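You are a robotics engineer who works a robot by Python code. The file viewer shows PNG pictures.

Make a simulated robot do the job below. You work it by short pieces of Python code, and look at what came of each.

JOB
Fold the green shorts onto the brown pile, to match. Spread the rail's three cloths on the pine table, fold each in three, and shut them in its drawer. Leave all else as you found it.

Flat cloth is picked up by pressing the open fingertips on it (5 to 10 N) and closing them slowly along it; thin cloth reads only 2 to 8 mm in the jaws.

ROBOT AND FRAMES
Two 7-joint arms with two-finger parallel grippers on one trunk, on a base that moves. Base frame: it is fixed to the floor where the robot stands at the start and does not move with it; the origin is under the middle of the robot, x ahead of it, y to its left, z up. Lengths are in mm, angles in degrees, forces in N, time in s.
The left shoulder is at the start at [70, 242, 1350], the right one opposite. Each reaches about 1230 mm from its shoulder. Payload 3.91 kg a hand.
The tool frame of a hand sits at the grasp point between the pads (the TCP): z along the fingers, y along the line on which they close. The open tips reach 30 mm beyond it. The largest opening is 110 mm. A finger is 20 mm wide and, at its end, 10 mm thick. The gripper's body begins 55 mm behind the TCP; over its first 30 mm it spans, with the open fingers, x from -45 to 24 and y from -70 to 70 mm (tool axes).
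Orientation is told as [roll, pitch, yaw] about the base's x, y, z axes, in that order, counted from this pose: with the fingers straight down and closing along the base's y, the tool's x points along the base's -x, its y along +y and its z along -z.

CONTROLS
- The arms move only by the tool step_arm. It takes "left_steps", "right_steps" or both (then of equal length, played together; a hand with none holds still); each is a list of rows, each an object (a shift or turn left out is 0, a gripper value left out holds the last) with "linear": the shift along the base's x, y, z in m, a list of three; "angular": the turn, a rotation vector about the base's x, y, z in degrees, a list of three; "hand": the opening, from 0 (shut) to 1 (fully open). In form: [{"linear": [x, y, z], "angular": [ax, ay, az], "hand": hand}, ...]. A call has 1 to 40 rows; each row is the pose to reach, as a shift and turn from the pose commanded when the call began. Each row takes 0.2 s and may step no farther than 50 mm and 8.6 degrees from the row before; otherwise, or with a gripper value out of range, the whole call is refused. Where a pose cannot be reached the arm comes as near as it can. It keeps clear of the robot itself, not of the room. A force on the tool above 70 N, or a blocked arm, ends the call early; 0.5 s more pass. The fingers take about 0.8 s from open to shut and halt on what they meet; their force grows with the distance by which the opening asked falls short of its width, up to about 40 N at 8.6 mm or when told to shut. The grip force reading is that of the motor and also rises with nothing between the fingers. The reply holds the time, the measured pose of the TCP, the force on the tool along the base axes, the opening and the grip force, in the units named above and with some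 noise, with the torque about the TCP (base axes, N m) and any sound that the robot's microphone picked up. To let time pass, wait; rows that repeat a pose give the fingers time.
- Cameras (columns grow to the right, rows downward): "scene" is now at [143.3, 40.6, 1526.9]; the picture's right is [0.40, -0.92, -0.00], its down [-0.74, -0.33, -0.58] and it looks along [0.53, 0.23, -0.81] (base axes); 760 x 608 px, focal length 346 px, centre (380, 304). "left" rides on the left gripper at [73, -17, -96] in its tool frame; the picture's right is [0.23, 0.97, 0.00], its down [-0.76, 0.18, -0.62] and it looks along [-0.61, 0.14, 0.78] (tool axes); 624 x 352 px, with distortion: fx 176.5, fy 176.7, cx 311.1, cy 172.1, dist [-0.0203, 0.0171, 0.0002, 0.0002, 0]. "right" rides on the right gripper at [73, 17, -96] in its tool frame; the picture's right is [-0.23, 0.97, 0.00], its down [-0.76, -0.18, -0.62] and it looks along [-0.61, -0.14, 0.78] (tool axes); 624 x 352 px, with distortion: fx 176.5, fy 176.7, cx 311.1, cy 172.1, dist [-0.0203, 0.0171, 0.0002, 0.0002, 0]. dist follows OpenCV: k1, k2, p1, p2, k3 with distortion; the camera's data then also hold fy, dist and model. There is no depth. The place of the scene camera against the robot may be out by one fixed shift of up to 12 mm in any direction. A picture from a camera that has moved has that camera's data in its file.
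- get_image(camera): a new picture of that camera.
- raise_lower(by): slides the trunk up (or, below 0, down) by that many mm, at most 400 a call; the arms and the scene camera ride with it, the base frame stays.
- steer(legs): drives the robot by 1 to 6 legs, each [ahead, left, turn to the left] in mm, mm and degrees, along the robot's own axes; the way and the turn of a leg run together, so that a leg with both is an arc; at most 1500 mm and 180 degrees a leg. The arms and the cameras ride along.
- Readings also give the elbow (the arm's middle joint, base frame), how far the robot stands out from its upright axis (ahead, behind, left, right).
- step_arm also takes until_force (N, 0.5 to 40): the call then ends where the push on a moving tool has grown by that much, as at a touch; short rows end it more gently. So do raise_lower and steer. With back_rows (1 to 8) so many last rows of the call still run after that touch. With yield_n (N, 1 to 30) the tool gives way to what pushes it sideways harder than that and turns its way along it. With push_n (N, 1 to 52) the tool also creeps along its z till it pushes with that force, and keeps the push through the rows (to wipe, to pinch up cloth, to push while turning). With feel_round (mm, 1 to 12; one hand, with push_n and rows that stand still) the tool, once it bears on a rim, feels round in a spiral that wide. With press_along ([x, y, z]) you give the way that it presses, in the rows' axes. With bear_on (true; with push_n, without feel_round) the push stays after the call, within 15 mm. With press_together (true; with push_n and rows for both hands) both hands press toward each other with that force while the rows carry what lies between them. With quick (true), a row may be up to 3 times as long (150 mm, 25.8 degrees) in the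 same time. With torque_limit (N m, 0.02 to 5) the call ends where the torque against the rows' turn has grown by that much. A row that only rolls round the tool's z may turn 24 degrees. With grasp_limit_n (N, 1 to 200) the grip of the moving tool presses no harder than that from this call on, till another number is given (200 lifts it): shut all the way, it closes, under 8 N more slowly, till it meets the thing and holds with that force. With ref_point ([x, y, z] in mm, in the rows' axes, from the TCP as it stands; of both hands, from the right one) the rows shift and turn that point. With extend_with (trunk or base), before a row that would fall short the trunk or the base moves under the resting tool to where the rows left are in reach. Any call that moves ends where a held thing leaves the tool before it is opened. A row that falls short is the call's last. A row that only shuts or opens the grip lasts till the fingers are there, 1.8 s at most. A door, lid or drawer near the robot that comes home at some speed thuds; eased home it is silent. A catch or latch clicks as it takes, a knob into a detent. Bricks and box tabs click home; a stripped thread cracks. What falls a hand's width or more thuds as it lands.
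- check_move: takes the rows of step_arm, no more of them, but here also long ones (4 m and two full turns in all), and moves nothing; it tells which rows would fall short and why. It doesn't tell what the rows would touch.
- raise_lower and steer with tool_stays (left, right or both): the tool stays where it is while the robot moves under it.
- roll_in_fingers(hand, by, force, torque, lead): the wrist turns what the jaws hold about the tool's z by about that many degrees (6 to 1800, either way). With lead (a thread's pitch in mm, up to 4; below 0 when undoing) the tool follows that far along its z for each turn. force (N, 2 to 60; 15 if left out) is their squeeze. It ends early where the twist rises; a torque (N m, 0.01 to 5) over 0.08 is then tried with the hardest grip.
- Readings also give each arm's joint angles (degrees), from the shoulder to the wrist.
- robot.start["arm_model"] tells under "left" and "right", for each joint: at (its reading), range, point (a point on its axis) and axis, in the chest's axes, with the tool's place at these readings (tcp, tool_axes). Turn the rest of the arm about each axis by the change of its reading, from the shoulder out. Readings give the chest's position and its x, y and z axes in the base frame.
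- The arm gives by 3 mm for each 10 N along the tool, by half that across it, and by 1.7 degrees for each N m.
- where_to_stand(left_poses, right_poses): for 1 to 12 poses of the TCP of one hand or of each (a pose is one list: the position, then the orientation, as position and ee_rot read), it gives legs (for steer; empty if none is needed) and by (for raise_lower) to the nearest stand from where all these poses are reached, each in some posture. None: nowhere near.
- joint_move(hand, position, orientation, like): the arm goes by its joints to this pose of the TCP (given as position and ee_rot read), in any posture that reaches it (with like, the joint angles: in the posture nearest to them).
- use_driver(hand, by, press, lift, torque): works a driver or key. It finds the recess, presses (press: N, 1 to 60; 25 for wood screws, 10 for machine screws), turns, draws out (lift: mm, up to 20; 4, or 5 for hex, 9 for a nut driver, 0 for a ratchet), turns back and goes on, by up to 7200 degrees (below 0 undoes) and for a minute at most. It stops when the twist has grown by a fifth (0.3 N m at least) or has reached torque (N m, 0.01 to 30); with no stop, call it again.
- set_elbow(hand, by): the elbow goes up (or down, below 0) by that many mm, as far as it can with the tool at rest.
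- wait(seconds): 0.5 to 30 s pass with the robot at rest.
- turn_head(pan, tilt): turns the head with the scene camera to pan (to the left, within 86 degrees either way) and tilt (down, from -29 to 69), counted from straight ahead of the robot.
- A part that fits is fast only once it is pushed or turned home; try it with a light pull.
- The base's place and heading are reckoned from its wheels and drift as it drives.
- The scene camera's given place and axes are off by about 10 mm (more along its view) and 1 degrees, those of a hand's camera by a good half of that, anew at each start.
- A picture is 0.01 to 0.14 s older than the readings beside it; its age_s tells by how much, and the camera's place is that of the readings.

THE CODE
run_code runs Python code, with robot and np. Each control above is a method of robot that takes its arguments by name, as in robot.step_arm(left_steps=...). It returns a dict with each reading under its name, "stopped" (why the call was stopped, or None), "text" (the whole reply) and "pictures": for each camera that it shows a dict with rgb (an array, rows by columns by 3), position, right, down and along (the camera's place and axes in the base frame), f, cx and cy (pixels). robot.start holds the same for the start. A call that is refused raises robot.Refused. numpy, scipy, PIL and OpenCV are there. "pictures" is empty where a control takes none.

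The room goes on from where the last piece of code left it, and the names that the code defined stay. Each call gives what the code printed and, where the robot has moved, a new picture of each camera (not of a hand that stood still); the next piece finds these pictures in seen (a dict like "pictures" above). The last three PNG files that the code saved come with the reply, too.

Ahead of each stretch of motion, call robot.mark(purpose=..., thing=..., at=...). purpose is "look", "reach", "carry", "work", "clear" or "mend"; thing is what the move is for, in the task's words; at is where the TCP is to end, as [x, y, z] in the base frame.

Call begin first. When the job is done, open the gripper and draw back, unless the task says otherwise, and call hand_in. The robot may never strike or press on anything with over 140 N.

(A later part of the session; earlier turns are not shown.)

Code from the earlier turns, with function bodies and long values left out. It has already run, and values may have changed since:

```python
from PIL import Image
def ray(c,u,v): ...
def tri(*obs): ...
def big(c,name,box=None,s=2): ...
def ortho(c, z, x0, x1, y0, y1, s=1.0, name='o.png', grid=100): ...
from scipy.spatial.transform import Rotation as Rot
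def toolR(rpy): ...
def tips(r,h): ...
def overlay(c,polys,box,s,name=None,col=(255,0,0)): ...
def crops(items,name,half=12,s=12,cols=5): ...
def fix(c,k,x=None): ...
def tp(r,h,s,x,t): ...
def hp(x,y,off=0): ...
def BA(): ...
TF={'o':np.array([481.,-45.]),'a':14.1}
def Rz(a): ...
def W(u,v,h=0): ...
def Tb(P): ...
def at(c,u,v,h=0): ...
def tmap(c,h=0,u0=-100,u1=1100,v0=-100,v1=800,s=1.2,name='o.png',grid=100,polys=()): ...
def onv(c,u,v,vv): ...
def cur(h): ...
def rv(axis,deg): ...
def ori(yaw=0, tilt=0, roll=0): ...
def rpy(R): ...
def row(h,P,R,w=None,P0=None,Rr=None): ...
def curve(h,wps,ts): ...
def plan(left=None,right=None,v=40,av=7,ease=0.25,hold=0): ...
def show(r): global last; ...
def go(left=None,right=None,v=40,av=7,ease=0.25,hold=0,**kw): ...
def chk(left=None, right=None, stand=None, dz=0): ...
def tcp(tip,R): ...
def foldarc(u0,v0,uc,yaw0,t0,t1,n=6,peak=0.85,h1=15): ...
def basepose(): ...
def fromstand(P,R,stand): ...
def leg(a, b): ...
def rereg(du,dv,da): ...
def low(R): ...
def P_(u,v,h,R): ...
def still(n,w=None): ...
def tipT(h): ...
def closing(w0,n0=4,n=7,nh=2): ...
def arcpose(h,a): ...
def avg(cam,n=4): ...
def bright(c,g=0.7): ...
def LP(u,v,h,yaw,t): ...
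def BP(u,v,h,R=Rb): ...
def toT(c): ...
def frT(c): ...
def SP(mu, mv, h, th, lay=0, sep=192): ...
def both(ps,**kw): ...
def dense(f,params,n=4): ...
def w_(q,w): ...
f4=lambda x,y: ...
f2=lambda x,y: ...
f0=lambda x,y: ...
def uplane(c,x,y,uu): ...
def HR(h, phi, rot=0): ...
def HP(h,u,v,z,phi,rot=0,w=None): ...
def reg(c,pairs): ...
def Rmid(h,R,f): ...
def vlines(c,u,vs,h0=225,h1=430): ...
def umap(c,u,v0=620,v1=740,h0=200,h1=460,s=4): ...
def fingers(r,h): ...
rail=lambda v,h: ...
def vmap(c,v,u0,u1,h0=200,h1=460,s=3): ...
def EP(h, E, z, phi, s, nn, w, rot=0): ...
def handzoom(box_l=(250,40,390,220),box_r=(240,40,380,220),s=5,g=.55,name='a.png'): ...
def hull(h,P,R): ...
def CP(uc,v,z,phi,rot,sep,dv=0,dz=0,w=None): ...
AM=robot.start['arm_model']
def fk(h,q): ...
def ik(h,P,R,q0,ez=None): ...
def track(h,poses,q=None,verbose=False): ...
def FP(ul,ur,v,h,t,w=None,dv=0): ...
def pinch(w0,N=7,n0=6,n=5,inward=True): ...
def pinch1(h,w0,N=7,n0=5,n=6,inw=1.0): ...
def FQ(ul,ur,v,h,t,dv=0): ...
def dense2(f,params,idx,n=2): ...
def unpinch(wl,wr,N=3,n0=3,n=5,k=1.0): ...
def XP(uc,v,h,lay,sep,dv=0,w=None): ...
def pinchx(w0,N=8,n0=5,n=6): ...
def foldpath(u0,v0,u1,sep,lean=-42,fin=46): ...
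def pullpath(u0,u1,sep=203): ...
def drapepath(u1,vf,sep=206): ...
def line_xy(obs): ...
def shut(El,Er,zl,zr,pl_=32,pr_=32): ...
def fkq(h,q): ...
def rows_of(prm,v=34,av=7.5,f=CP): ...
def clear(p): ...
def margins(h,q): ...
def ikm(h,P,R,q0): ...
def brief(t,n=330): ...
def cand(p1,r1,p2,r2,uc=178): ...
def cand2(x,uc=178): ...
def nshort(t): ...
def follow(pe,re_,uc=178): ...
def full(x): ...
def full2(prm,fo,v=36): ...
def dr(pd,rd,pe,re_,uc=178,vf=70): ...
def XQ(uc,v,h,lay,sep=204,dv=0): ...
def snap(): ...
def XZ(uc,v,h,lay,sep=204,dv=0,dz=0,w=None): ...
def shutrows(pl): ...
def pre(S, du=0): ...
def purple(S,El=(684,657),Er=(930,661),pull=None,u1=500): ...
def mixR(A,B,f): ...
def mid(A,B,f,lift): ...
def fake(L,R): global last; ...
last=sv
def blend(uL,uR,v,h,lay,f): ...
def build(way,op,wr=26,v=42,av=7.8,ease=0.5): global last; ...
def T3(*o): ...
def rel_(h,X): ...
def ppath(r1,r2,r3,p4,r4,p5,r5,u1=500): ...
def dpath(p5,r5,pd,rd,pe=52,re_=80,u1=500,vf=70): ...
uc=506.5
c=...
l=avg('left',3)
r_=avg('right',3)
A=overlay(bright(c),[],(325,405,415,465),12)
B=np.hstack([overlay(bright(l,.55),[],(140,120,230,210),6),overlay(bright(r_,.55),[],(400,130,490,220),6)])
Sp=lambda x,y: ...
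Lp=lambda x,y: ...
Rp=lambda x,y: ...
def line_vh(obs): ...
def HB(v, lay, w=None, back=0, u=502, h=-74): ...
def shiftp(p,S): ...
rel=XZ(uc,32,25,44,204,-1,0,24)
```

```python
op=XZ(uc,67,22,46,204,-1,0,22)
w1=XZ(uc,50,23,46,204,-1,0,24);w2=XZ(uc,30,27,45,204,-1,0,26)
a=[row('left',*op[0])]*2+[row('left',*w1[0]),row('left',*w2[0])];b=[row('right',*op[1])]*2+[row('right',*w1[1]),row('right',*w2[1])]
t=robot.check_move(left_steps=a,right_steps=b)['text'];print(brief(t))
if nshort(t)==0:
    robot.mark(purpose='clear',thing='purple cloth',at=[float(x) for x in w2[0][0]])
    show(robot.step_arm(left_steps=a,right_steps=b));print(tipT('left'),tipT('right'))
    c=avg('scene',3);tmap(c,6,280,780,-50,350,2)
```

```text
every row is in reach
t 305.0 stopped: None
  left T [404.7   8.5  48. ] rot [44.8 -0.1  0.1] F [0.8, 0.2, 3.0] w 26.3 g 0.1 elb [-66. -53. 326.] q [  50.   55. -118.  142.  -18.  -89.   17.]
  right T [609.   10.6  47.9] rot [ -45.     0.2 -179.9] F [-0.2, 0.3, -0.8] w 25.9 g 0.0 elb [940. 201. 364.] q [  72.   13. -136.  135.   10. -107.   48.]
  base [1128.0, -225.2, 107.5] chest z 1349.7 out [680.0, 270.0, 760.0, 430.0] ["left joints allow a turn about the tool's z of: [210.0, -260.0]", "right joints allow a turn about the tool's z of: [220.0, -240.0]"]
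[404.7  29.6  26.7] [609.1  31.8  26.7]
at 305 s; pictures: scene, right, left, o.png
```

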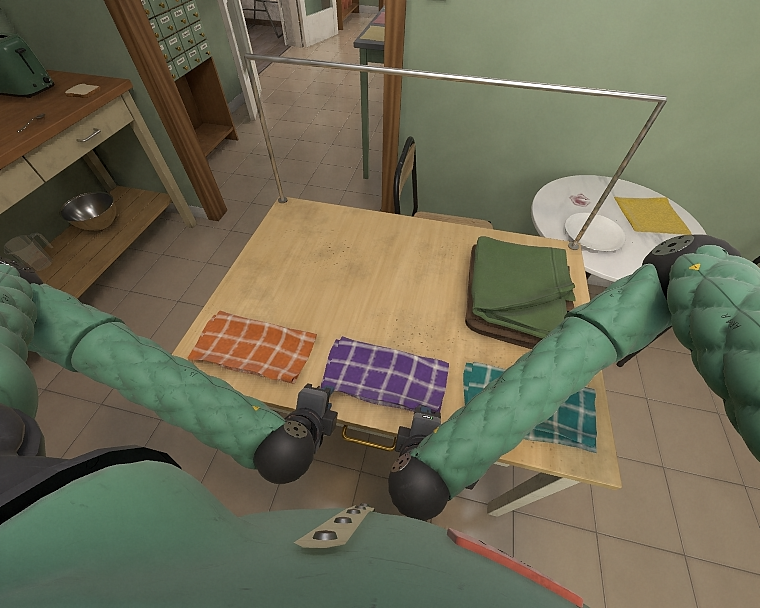

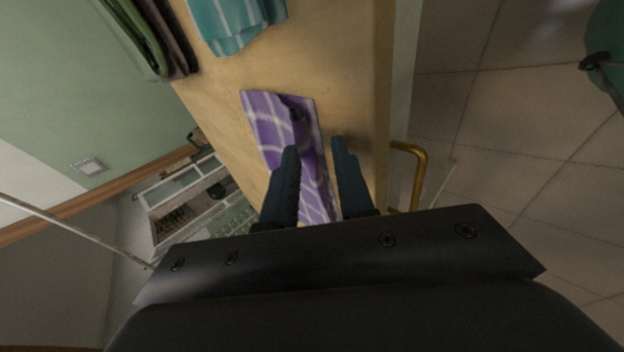

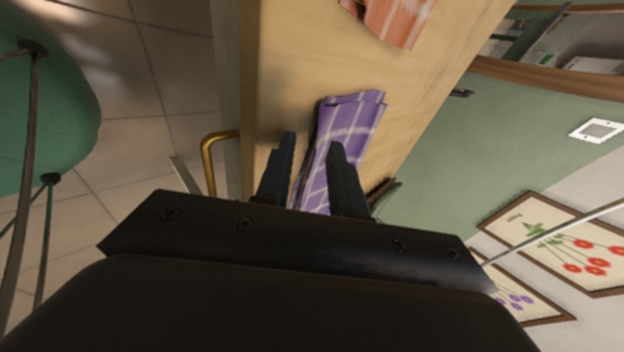

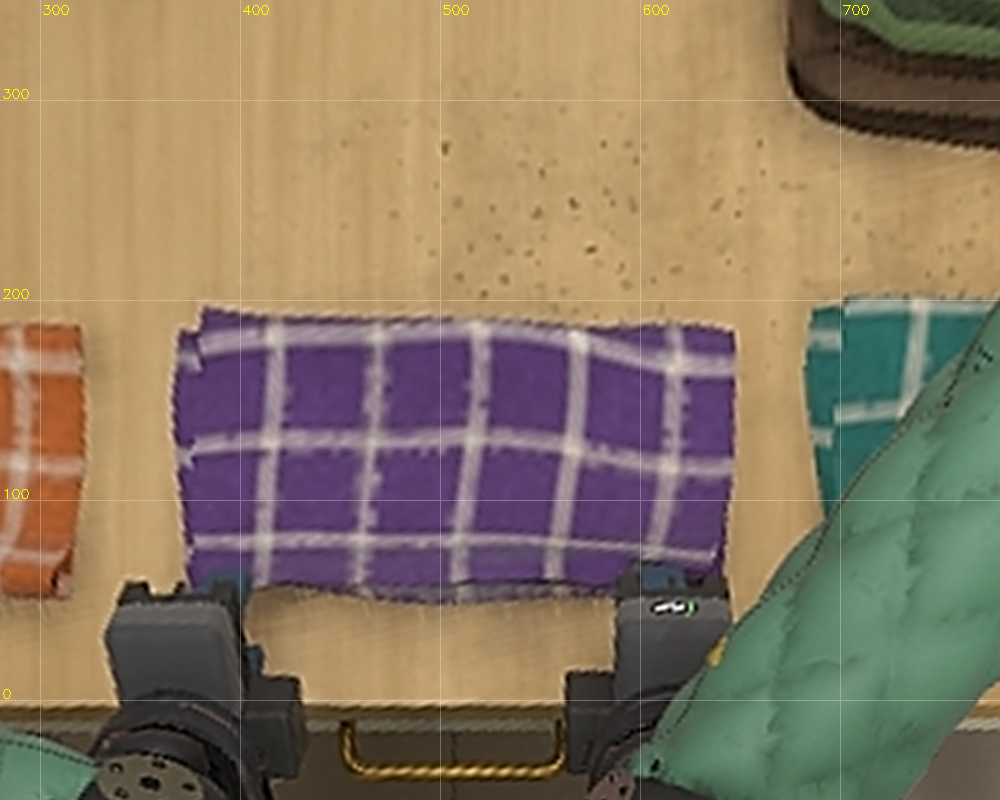

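```python
lg=leg(basepose(),(500,-680,90));print(lg)
robot.mark(purpose='reach',thing='drawer of the pine table',at=[float(x) for x in cur('right')[0]+W(500,-680)-W(*basepose()[:2])])
show(robot.steer(legs=[lg]));print(basepose())
c=avg('scene',3);tmap(c,0,-50,1050,-200,760,1.3)
```

```text
[-310.43411360093324, 104.2309538178823, 0.06185606385963638]
t 307.7 stopped: None
  left T [ 302.  -297.    48.3] rot [44.9 -0.1  0.6] F [1.0, 0.6, 2.8] w 26.3 g 0.0 elb [-168. -362.  326.] q [  50.   55. -118.  142.  -18.  -89.   17.]
  right T [ 506.4 -293.2   48.4] rot [ -45.     0.2 -179.4] F [-0.1, 0.4, -0.7] w 25.9 g 0.0 elb [836. -99. 364.] q [  72.   13. -136.  135.   10. -107.   48.]
  base [1125.9, -543.9, 108.2] chest z 1349.8 out [670.0, 270.0, 760.0, 430.0] 
(np.float64(506.23335802651246), np.float64(-672.8345185873546), np.float64(90.63814393614037))
at 308 s; pictures: scene, right, left, o.png
```

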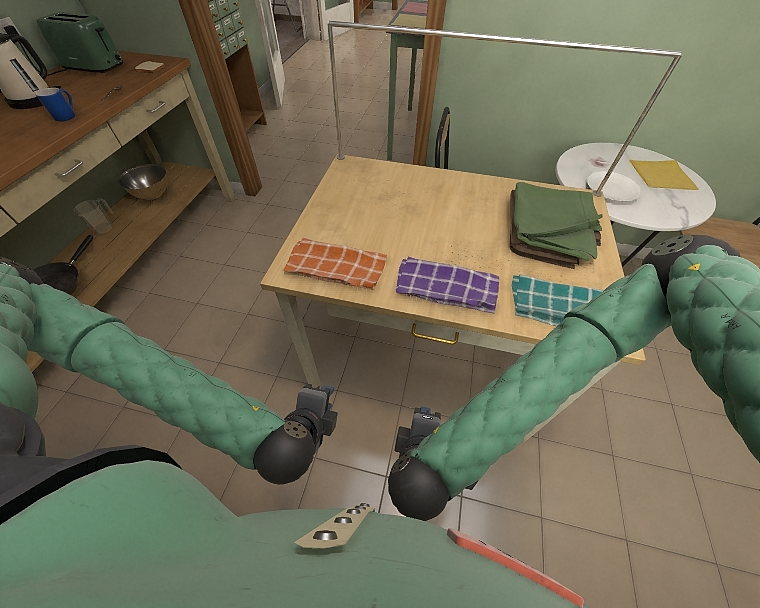

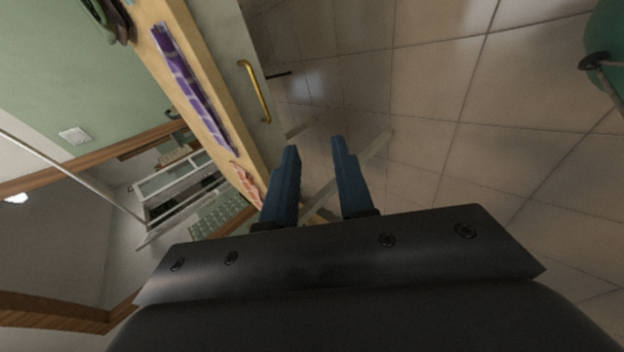

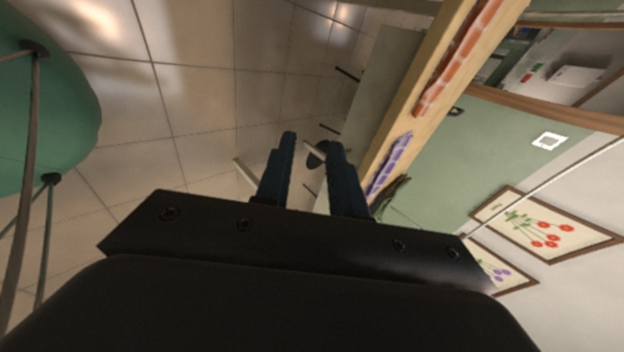

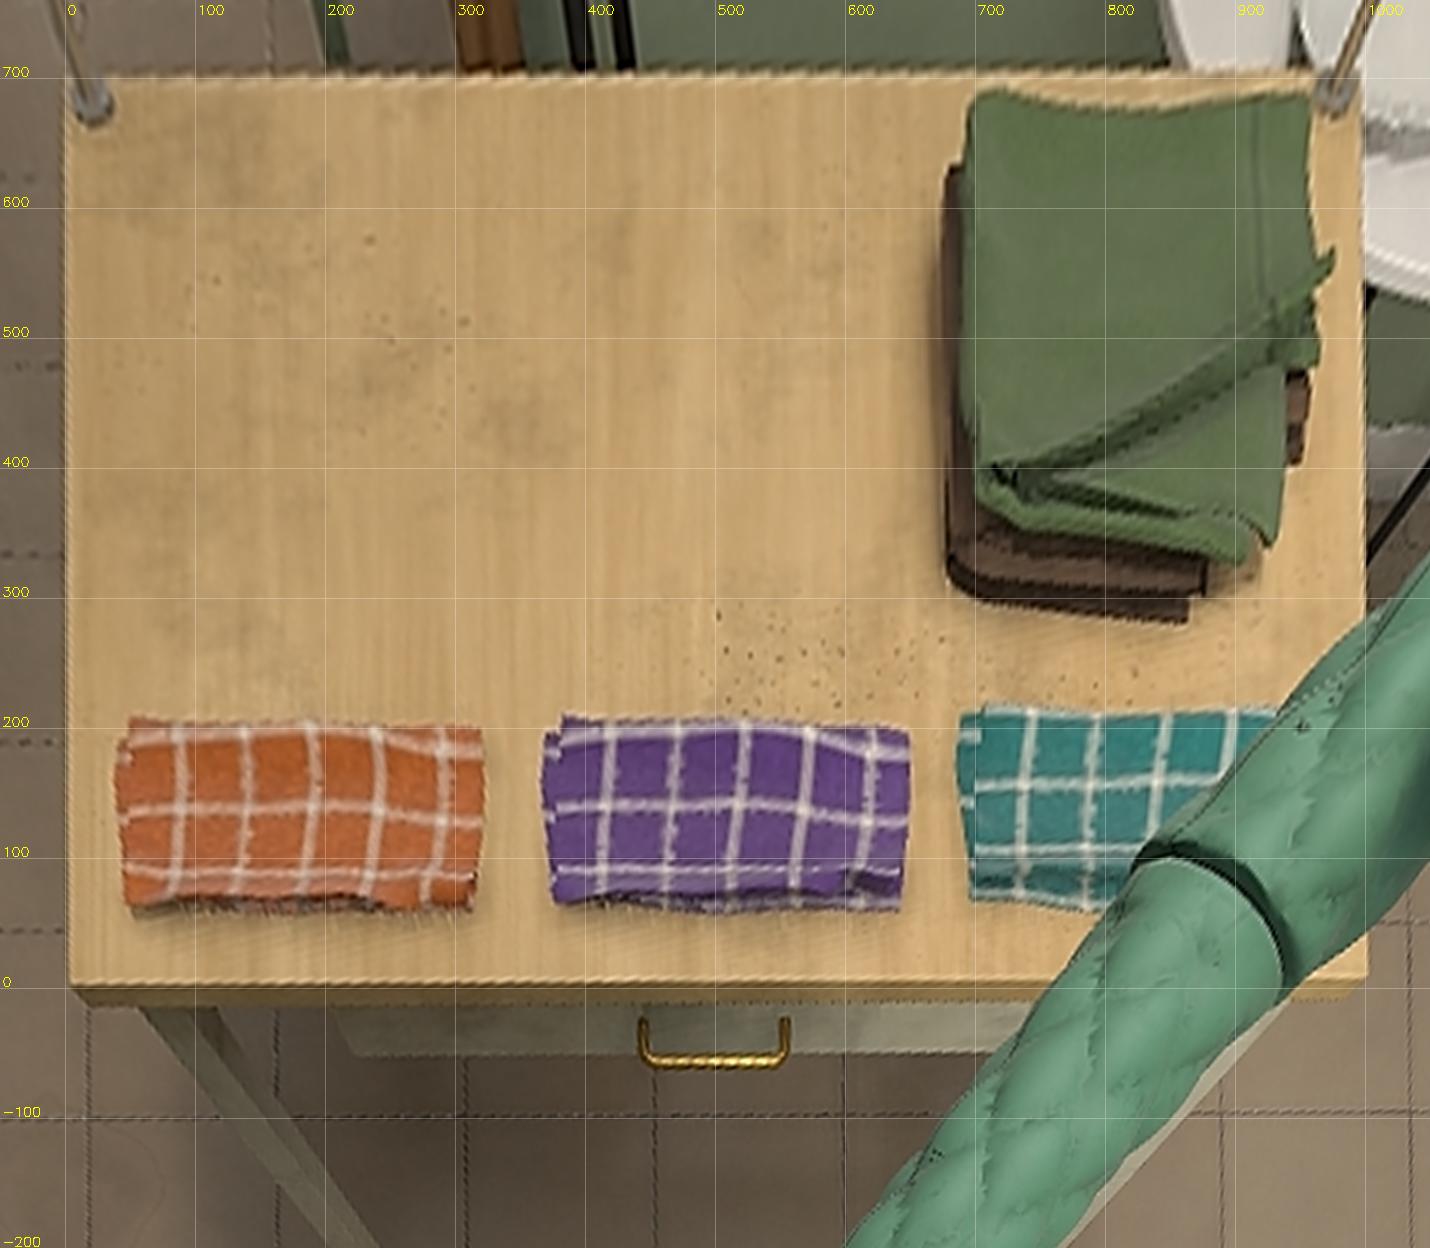

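```python
rereg(1.5,3,0.35)
l=avg('left',3);r_=avg('right',3)
A=overlay(bright(c),[],(395,305,485,365),12)
B=np.hstack([overlay(bright(l,.55),[],(340,10,430,140),6),overlay(bright(r_,.55),[],(210,10,300,140),6)])
Image.fromarray(np.vstack([A,B])).save('h.png')
```

```text
at 308 s; pictures: h.png
```

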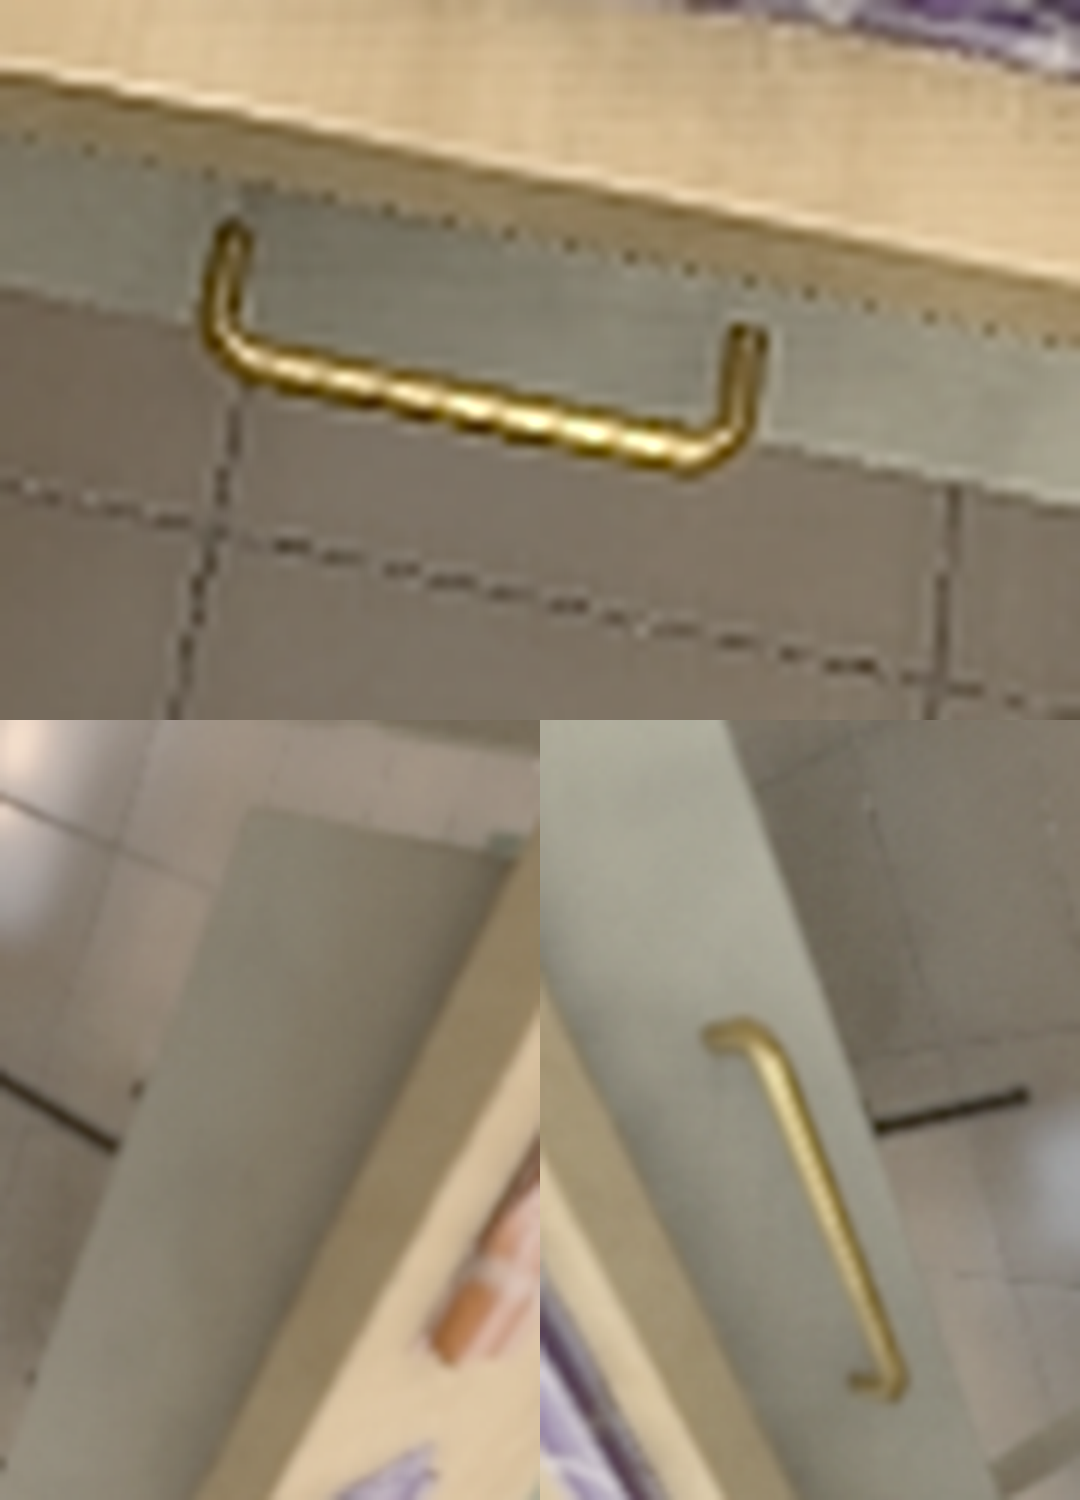

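```python
Sp=lambda x,y:(c,395+x/12-.5,305+y/12-.5);Lp=lambda x,y:(l,340+x/6-.5,10+(y-720)/6-.5);Rp=lambda x,y:(r_,210+(x-540)/6-.5,10+(y-720)/6-.5)
print('bends',T3(Sp(230,352),Rp(897,1385)),T3(Sp(718,445),Rp(757,1038)))
print('feet',T3(Sp(233,232),Rp(853,1382)),T3(Sp(748,335),Rp(710,1038)))
print('bar',line_vh([Sp(480,405),Rp(825,1205)]))
print('front lower',line_vh([Sp(860,466),Rp(800,920)]),'top lower',line_vh([Sp(600,250),Rp(660,1245)]),'top upper',line_vh([Sp(600,187),Rp(600,1275)]))
print('left lower corner',T3(Lp(252,808),(c,328,315)))
```

```text
bends (array([446.3, -13.1, -74. ]), [0.9, 0.9]) (array([559.4, -10.8, -74.5]), [1.9, 1.9])
feet (array([442.4,  20.1, -73.3]), [2.3, 2.3]) (array([562.5,  19.5, -73.3]), [1.6, 1.6])
bar [-15.1 -72.4]
front lower [  20.3 -119.9] top lower [ -3.5 -19.5] top upper [-1.9  1.2]
left lower corner (array([ 182.5,   18.4, -117.9]), [0.8, 0.8])
at 308 s; pictures: none, as the robot has not moved
```

```python
print(np.linalg.norm(np.array(AM['right']['point'][5])-np.array(AM['right']['tcp'])))
def HB(v,lay,w=None,back=0,u=502.5,h=-74):
    R=XP(0,0,0,lay,0)[1][1];return (W(u,v,h)-R[:,2]*(14+back),R,w)
LAY=54
wp=[HB(-16,LAY,32,back=60),HB(-16,LAY,32)]
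pl=plan(None,wp,v=32,ease=0.7)
t=robot.check_move(**pl)['text'];print(len(pl['right_steps']),brief(t))
print(brief(chk(None,wp+[HB(-150,LAY),HB(-280,LAY),HB(-280,LAY,back=40)])))
H=hull('right',*wp[1][:2]);print(H[:,1].max(),H[np.argmax(H[:,1])])
if nshort(t)==0:
    robot.mark(purpose='reach',thing='drawer handle',at=[float(x) for x in wp[-1][0]])
    show(robot.step_arm(**pl));print(tipT('right'))
    r_=avg('right',3);overlay(bright(r_,.6),[],(220,60,420,240),5,'h.png')
```

```text
190.02236710450694
13 every row is in reach
every row is in reach
-30.677204951398252 [526.5 -30.7  23.2]
t 310.8 stopped: None
  left T [ 299.2 -300.4   48.1] rot [44.9 -0.1  0.3] F [0.9, 0.3, 3.0] w 26.3 g 0.0 elb [-173. -364.  326.] q [  50.   55. -118.  143.  -18.  -89.   17.]
  right T [502.9 -26.2 -65.9] rot [ -53.7   -0.1 -180.1] F [-0.2, 0.2, -0.6] w 31.7 g 0.1 elb [ 914. -141.  335.] q [  67.   22. -124.  105.   -1.  -79.   32.]
  base [1125.9, -543.7, 108.2] chest z 1349.3 out [690.0, 270.0, 760.0, 510.0] ["right joints allow a turn about the tool's z of: [230.0, -220.0]"]
[502.9  -2.  -83.7]
at 311 s; pictures: scene, right, h.png
```

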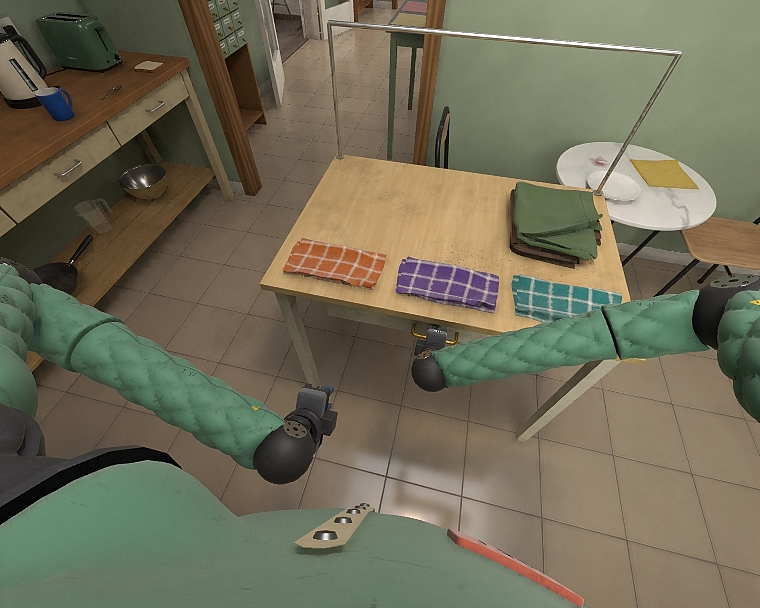

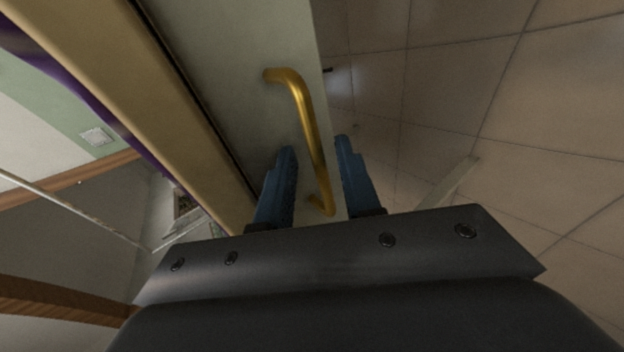

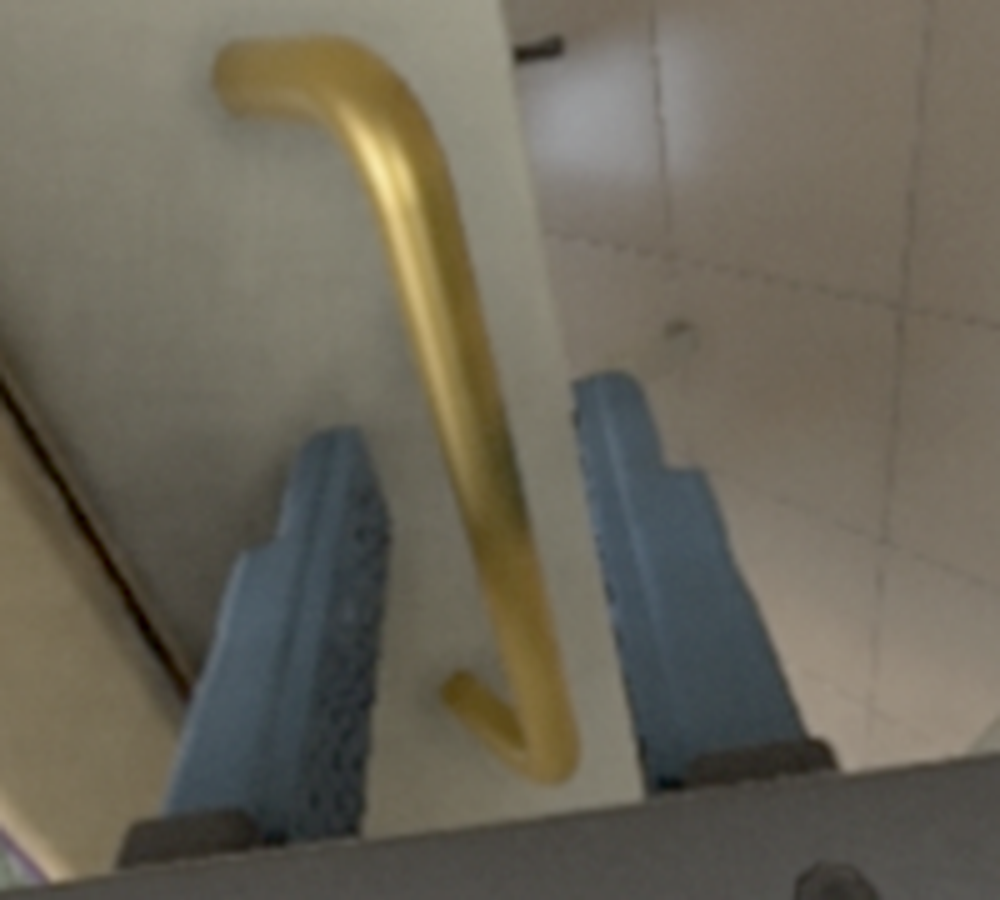

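```python
robot.mark(purpose='reach',thing='drawer handle',at=[float(x) for x in cur('right')[0]])
r=show(robot.step_arm(right_steps=[{'linear':[0,0,0],'hand':0.0}]))
def vrows(ds,h=0.0): return [{'linear':[float(x) for x in Rz(TF['a'])@np.array([0,d,0])/1000],'hand':h} for d in ds]
if 6<last['right_grip_width']<16:
    robot.mark(purpose='work',thing='pull the drawer open',at=[float(x) for x in HB(-206,LAY)[0]])
    r=show(robot.step_arm(right_steps=vrows([-3,-8,-16,-28,-45,-66,-90,-114,-138,-160,-178,-190]),yield_n=8));print(tipT('right'))
```

```text
t 311.6 stopped: None
  left T [ 299.4 -300.4   48.2] rot [44.9 -0.1  0.3] F [1.0, 0.3, 3.0] w 26.3 g 0.1 elb [-173. -364.  325.] q [  50.   55. -118.  143.  -18.  -89.   17.]
  right T [502.8 -27.4 -67.5] rot [ -53.8    0.  -180. ] F [0.1, -2.6, -0.9] w 9.7 g 40.3 elb [ 914. -141.  334.] q [  67.   22. -124.  105.   -2.  -79.   32.]
  base [1125.9, -543.7, 108.2] chest z 1349.2 out [680.0, 270.0, 760.0, 510.0] ["right joints allow a turn about the tool's z of: [230.0, -220.0]"]
t 314.5 stopped: None
  left T [ 299.4 -300.6   48.1] rot [44.9 -0.1  0.2] F [0.9, 0.4, 3.0] w 26.3 g 0.1 elb [-172. -363.  325.] q [  50.   55. -118.  142.  -18.  -89.   17.]
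  right T [ 502.9 -213.9  -67.4] rot [ -54.1    0.2 -180. ] F [-4.0, 4.5, -0.6] w 9.7 g 40.5 elb [ 922. -191.  255.] q [  57.   23. -126.  117.  -12.  -97.   32.]
  base [1125.9, -543.7, 108.2] chest z 1349.3 out [590.0, 270.0, 760.0, 520.0] ["right joints allow a turn about the tool's z of: [220.0, -230.0]"]
[ 503.  -189.6  -85. ]
at 314 s; pictures: scene, right
```

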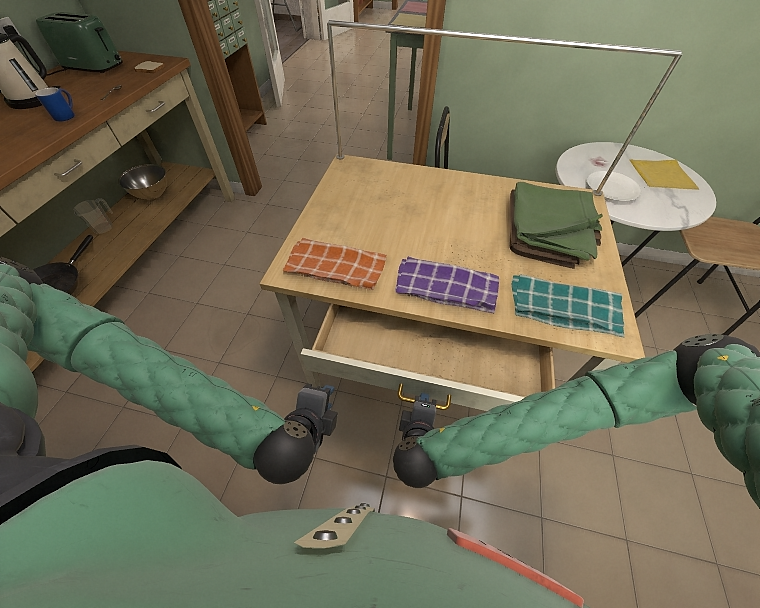

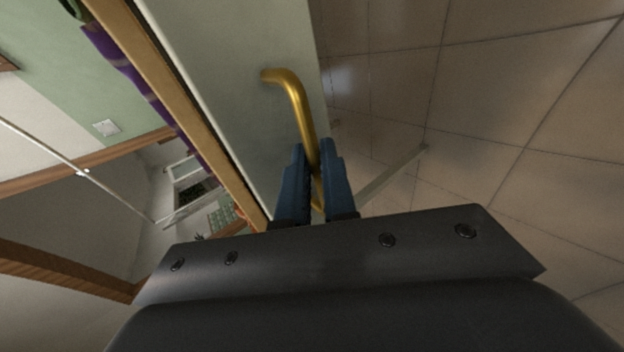

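```python
c=avg('scene',4);l=avg('left',3)
overlay(bright(c,.6),[],(280,280,600,440),5,'s.png');big(bright(l,.6),'h.png',s=2.4)
tmap(bright(c,.7),-32,130,880,-260,80,2)
```

```text
at 314 s; pictures: s.png, h.png, o.png
```

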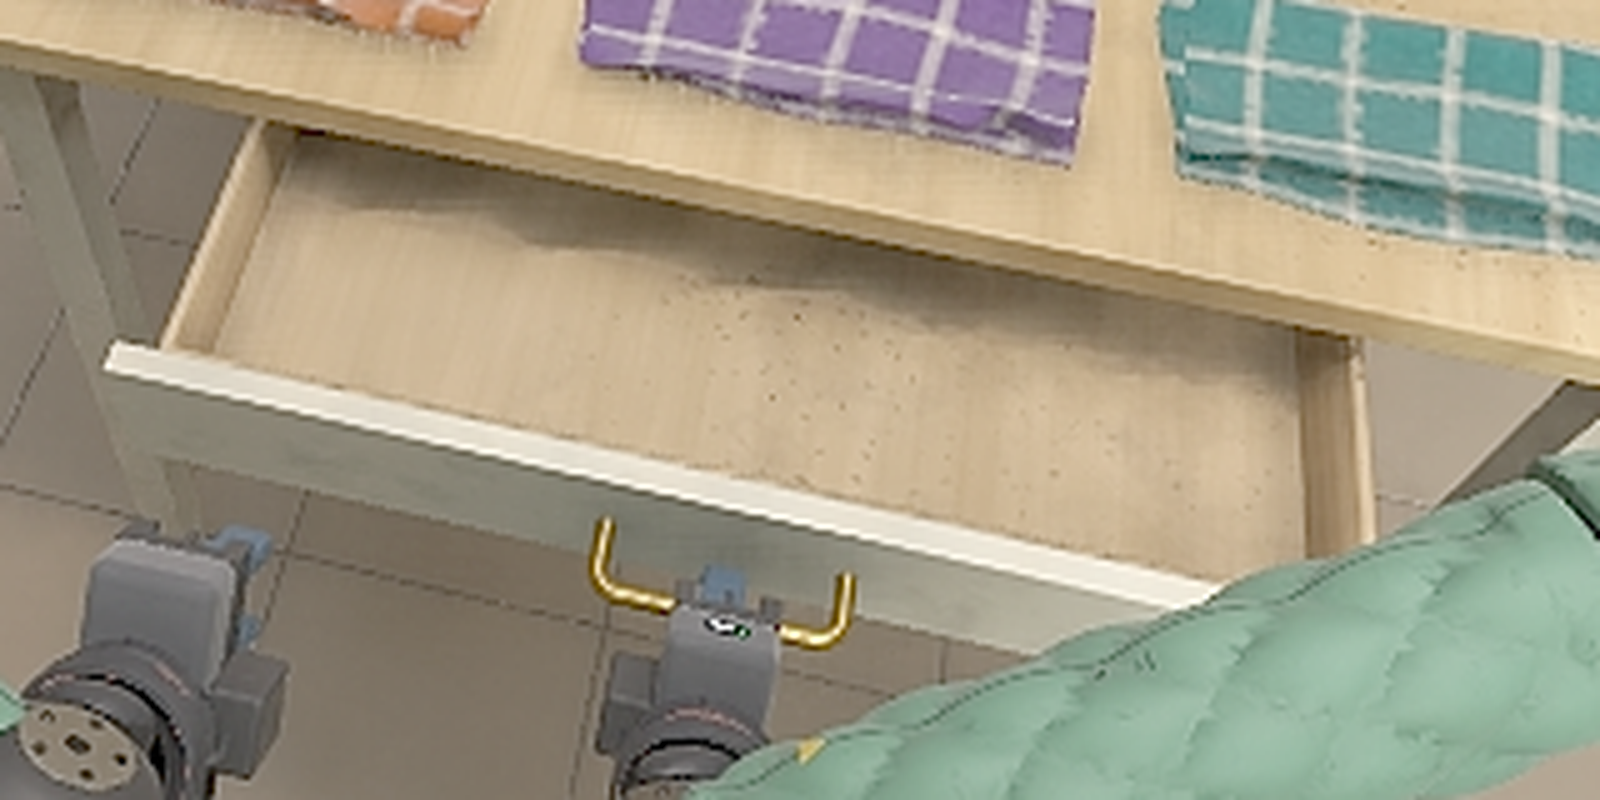

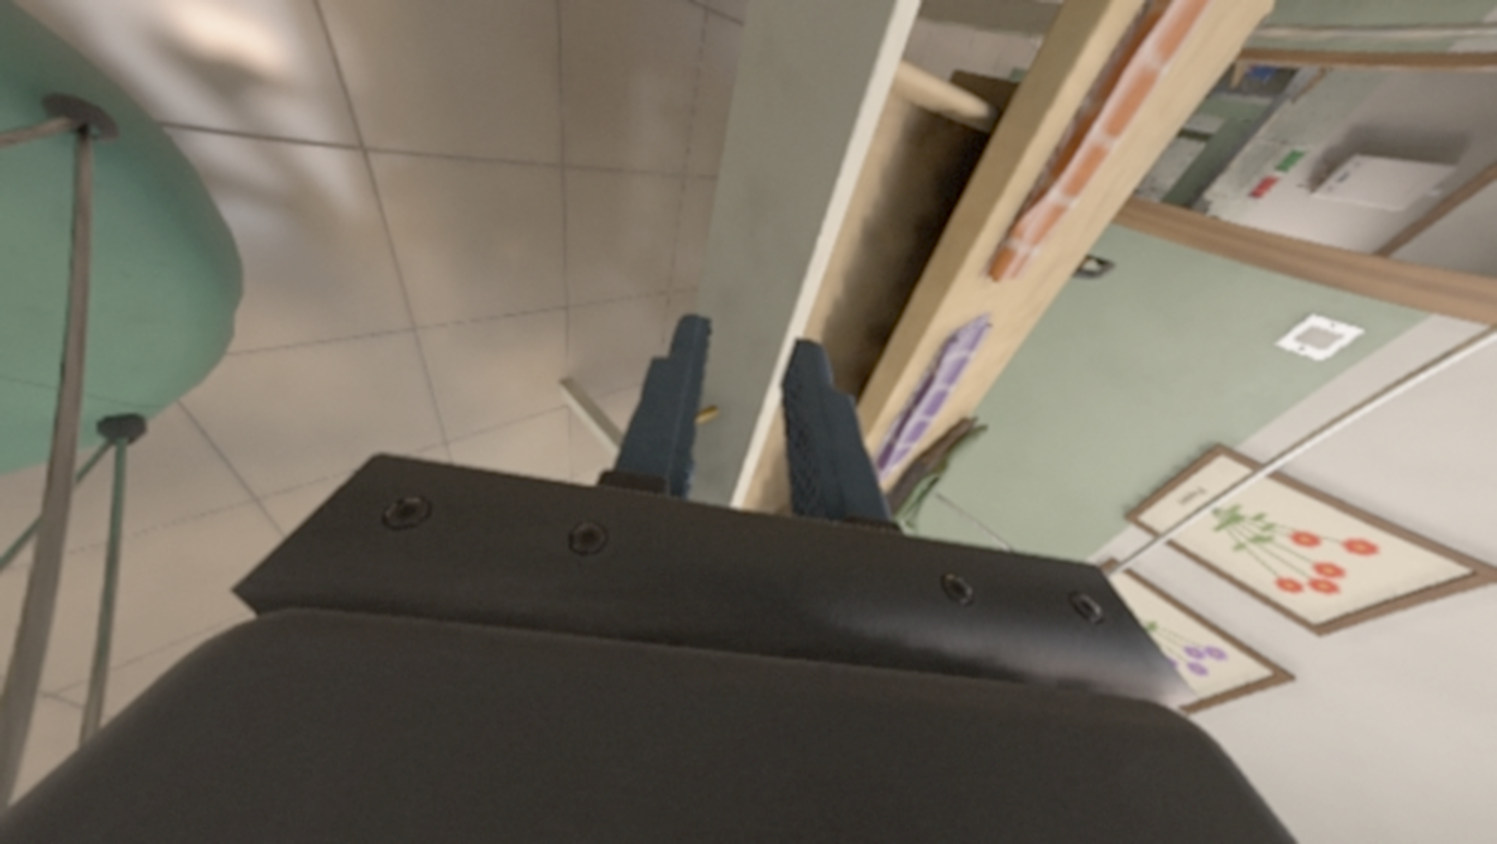

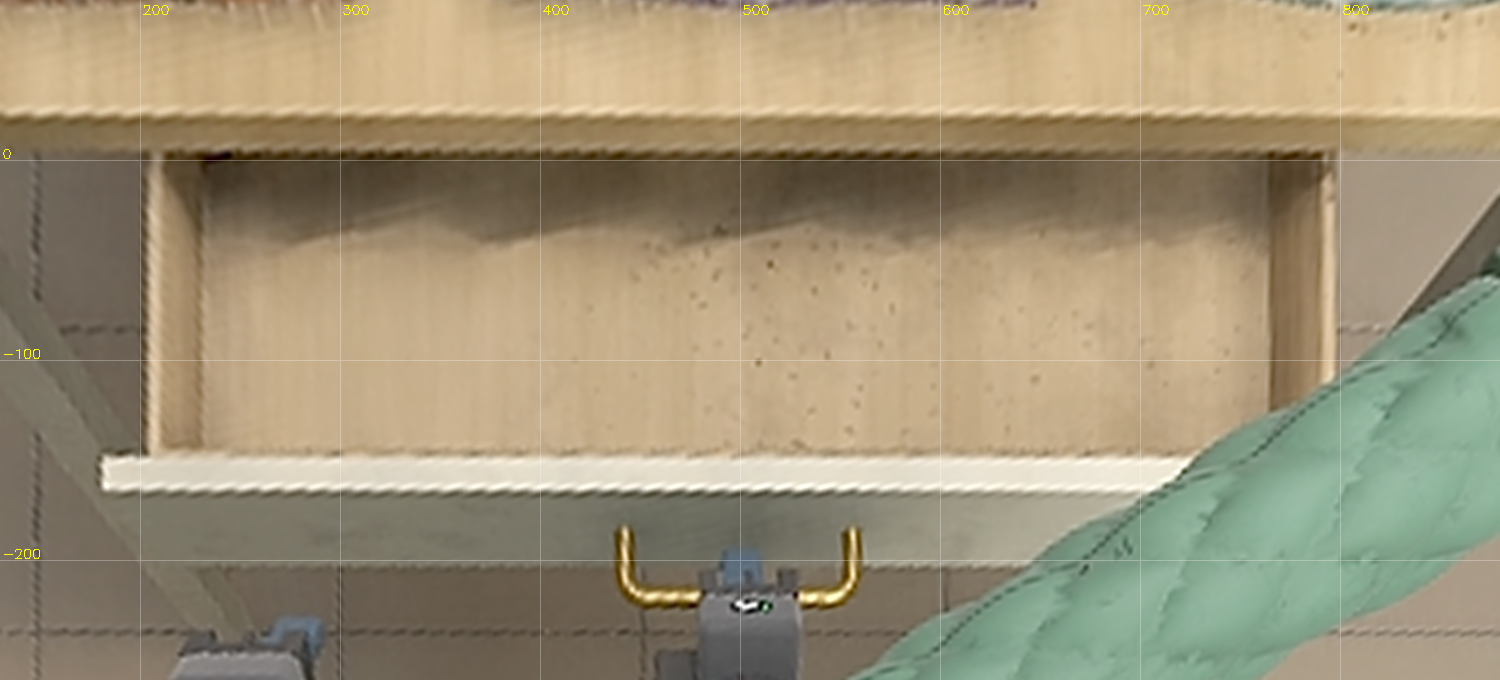

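```python
robot.mark(purpose='work',thing='pull the drawer open',at=[float(x) for x in HB(-274,LAY)[0]])
r=show(robot.step_arm(right_steps=vrows([-7,-19,-33,-47,-60,-70]),yield_n=8));print(tipT('right'))
c=avg('scene',4);tmap(bright(c,.8),8,0,1000,0,260,1.6,grid=50)
```

```text
t 316.2 stopped: None
  left T [ 299.6 -300.6   48.1] rot [44.9 -0.1  0.2] F [0.9, 0.2, 3.1] w 26.3 g 0.1 elb [-173. -363.  326.] q [  50.   55. -118.  142.  -18.  -89.   17.]
  right T [ 503.1 -283.9  -67.4] rot [ -54.1    0.2 -180. ] F [0.1, 5.7, -0.8] w 9.7 g 40.4 elb [ 915. -216.  219.] q [  52.   22. -128.  120.  -16. -104.   32.]
  base [1125.9, -543.7, 108.2] chest z 1349.3 out [560.0, 270.0, 760.0, 510.0] ["right joints allow a turn about the tool's z of: [210.0, -230.0]"]
[ 503.2 -259.6  -85. ]
at 316 s; pictures: scene, right, o.png
```

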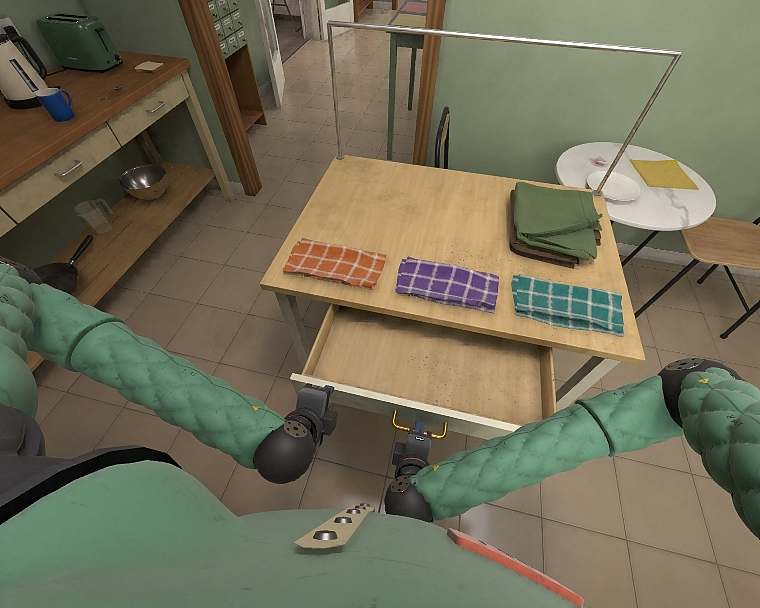

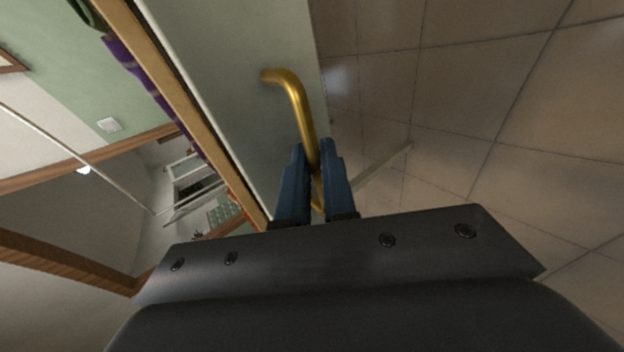

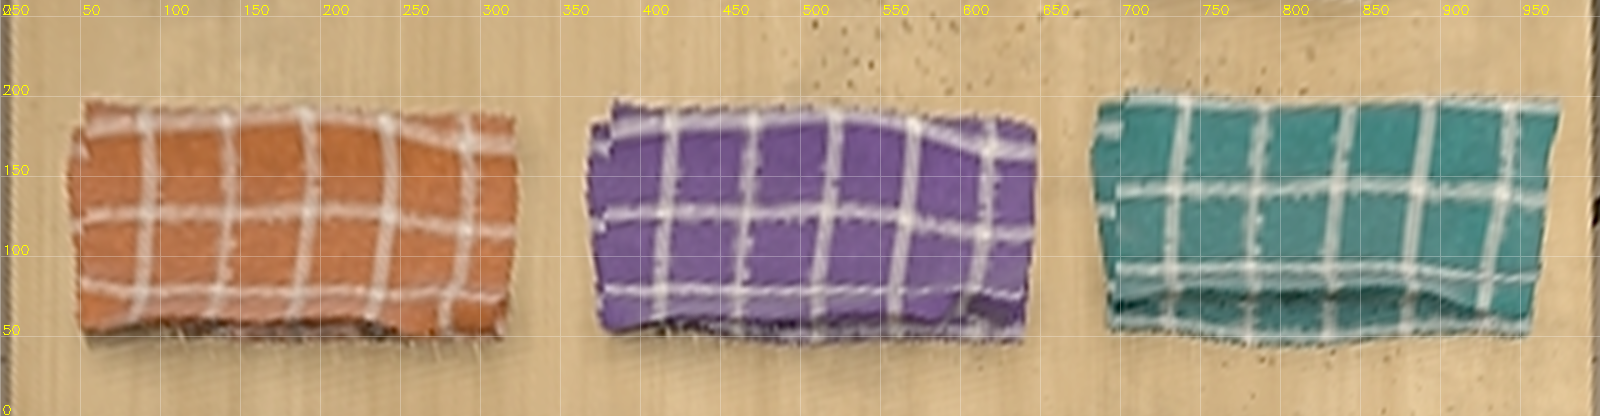

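```python
def XL(u,v,h,lay,w=None): return XP(u,v,h,lay,0,0,w)[0]
def XR(u,v,h,lay,w=None): return XP(u,v,h,lay,0,0,w)[1]
def build2(opL,opR,Lw,Rw,n0=2,**kw):
    global last
    a=[row('left',*opL)]*n0;b=[row('right',*opR)]*n0
    sv=dict(last);fake(opL,opR)
    try: pl0=plan(Lw,Rw,**kw)
    finally: last=sv
    for h,A,q in (('left',a,opL),('right',b,opR)):
        off=(q[0]-cur(h)[0])/1000
        for x in pl0[h+'_steps']:
            x=dict(x);x['linear']=[float(t) for t in np.array(x['linear'])+off];A.append(x)
    return {'left_steps':a,'right_steps':b}
pl_,Rl_,_=cur('left');pr_,Rr_,_=cur('right')
opL=(pl_,Rl_,26);opR=(pr_,Rr_,32)
Lw=[(pl_+[0,0,3],Rl_,26),XL(315,-250,45,40,32),XL(368,-80,70,15,48),XL(407,90,55,1,58),XL(408,110,30,0,58)]
Rw=[(pr_-Rr_[:,2]*36,Rr_,32),XR(520,-284,12,40,36),XR(572,-100,70,15,48),XR(607,90,55,1,58),XR(608,110,30,0,58)]
pl=build2(opL,opR,Lw,Rw,v=36,av=7.5,ease=0.6)
t=robot.check_move(**pl)['text'];print(len(pl['left_steps']),brief(t))
def tips_of(pl,h):
    p0,R0_,_=cur(h);o=[]
    for x in pl[h+'_steps']:
        R=Rot.from_rotvec(np.radians(x.get('angular',[0,0,0]))).as_matrix()@R0_;o.append(Tb(p0+np.array(x['linear'])*1000+R[:,2]*30).round().tolist())
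    return o
print(tips_of(pl,'right'))
```

```text
25 every row is in reach
[[503.0, -260.0, -85.0], [503.0, -260.0, -85.0], [502.0, -271.0, -80.0], [502.0, -282.0, -74.0], [503.0, -289.0, -65.0], [506.0, -290.0, -53.0], [511.0, -290.0, -32.0], [516.0, -288.0, -7.0], [520.0, -284.0, 13.0], [524.0, -271.0, 27.0], [532.0, -247.0, 40.0], [542.0, -212.0, 53.0], [553.0, -170.0, 63.0], [565.0, -129.0, 69.0], [574.0, -92.0, 70.0], [582.0, -55.0, 69.0], [590.0, -20.0, 68.0], [595.0, 12.0, 65.0], [600.0, 39.0, 63.0], [603.0, 60.0, 60.0], [605.0, 77.0, 58.0], [607.0, 89.0, 55.0], [608.0, 98.0, 49.0], [608.0, 104.0, 40.0], [608.0, 110.0, 30.0]]
at 316 s; pictures: scene
```

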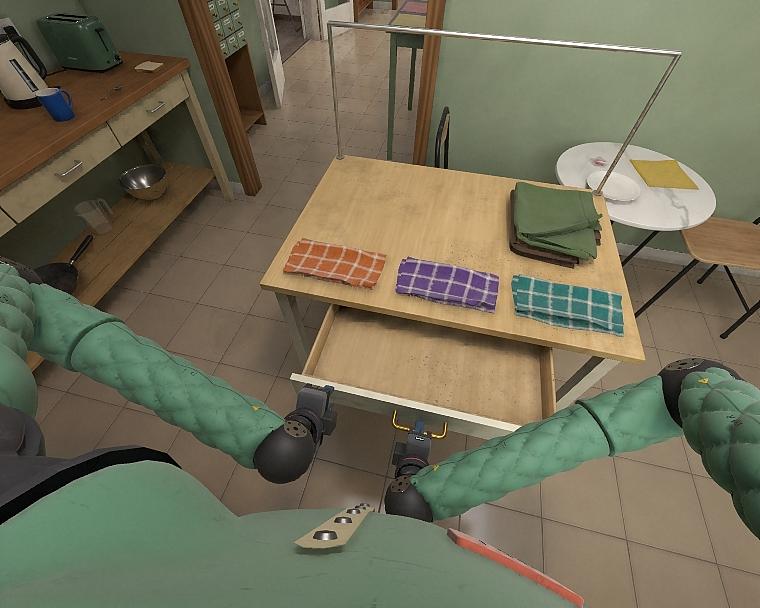

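```python
robot.mark(purpose='reach',thing='folded purple cloth (after letting go of the handle)',at=[float(x) for x in Rw[-1][0]])
show(robot.step_arm(**pl));print(tipT('left'),tipT('right'))
l=avg('left',2);r_=avg('right',2)
a_=tmap(bright(l),8,340,510,20,230,3,None,50);b_=tmap(bright(r_),8,510,680,20,230,3,None,50)
Image.fromarray(np.hstack([a_,b_])).save('o.png')
```

```text
t 323.0 stopped: None
  left T [407.4 109.1  60.1] rot [ 0.1  0.3 -0. ] F [0.1, -0.3, 0.3] w 58.3 g 0.0 elb [  -0. -155.  401.] q [ 72.  32. -97.  92.  73. -75. -27.]
  right T [607.2 107.3  60.8] rot [   0.1   -0.3 -180.4] F [0.0, -0.2, -0.6] w 57.6 g 0.1 elb [1014. -181.  359.] q [ 65.  34. -87.  93.  68. -80. -30.]
  base [1125.9, -543.7, 108.2] chest z 1349.6 out [840.0, 270.0, 580.0, 600.0] ["left joints allow a turn about the tool's z of: [140.0, -250.0]", "right joints allow a turn about the tool's z of: [250.0, -140.0]"]
[407.3 109.2  30. ] [607.  107.3  30.7]
at 323 s; pictures: scene, right, left, o.png
```

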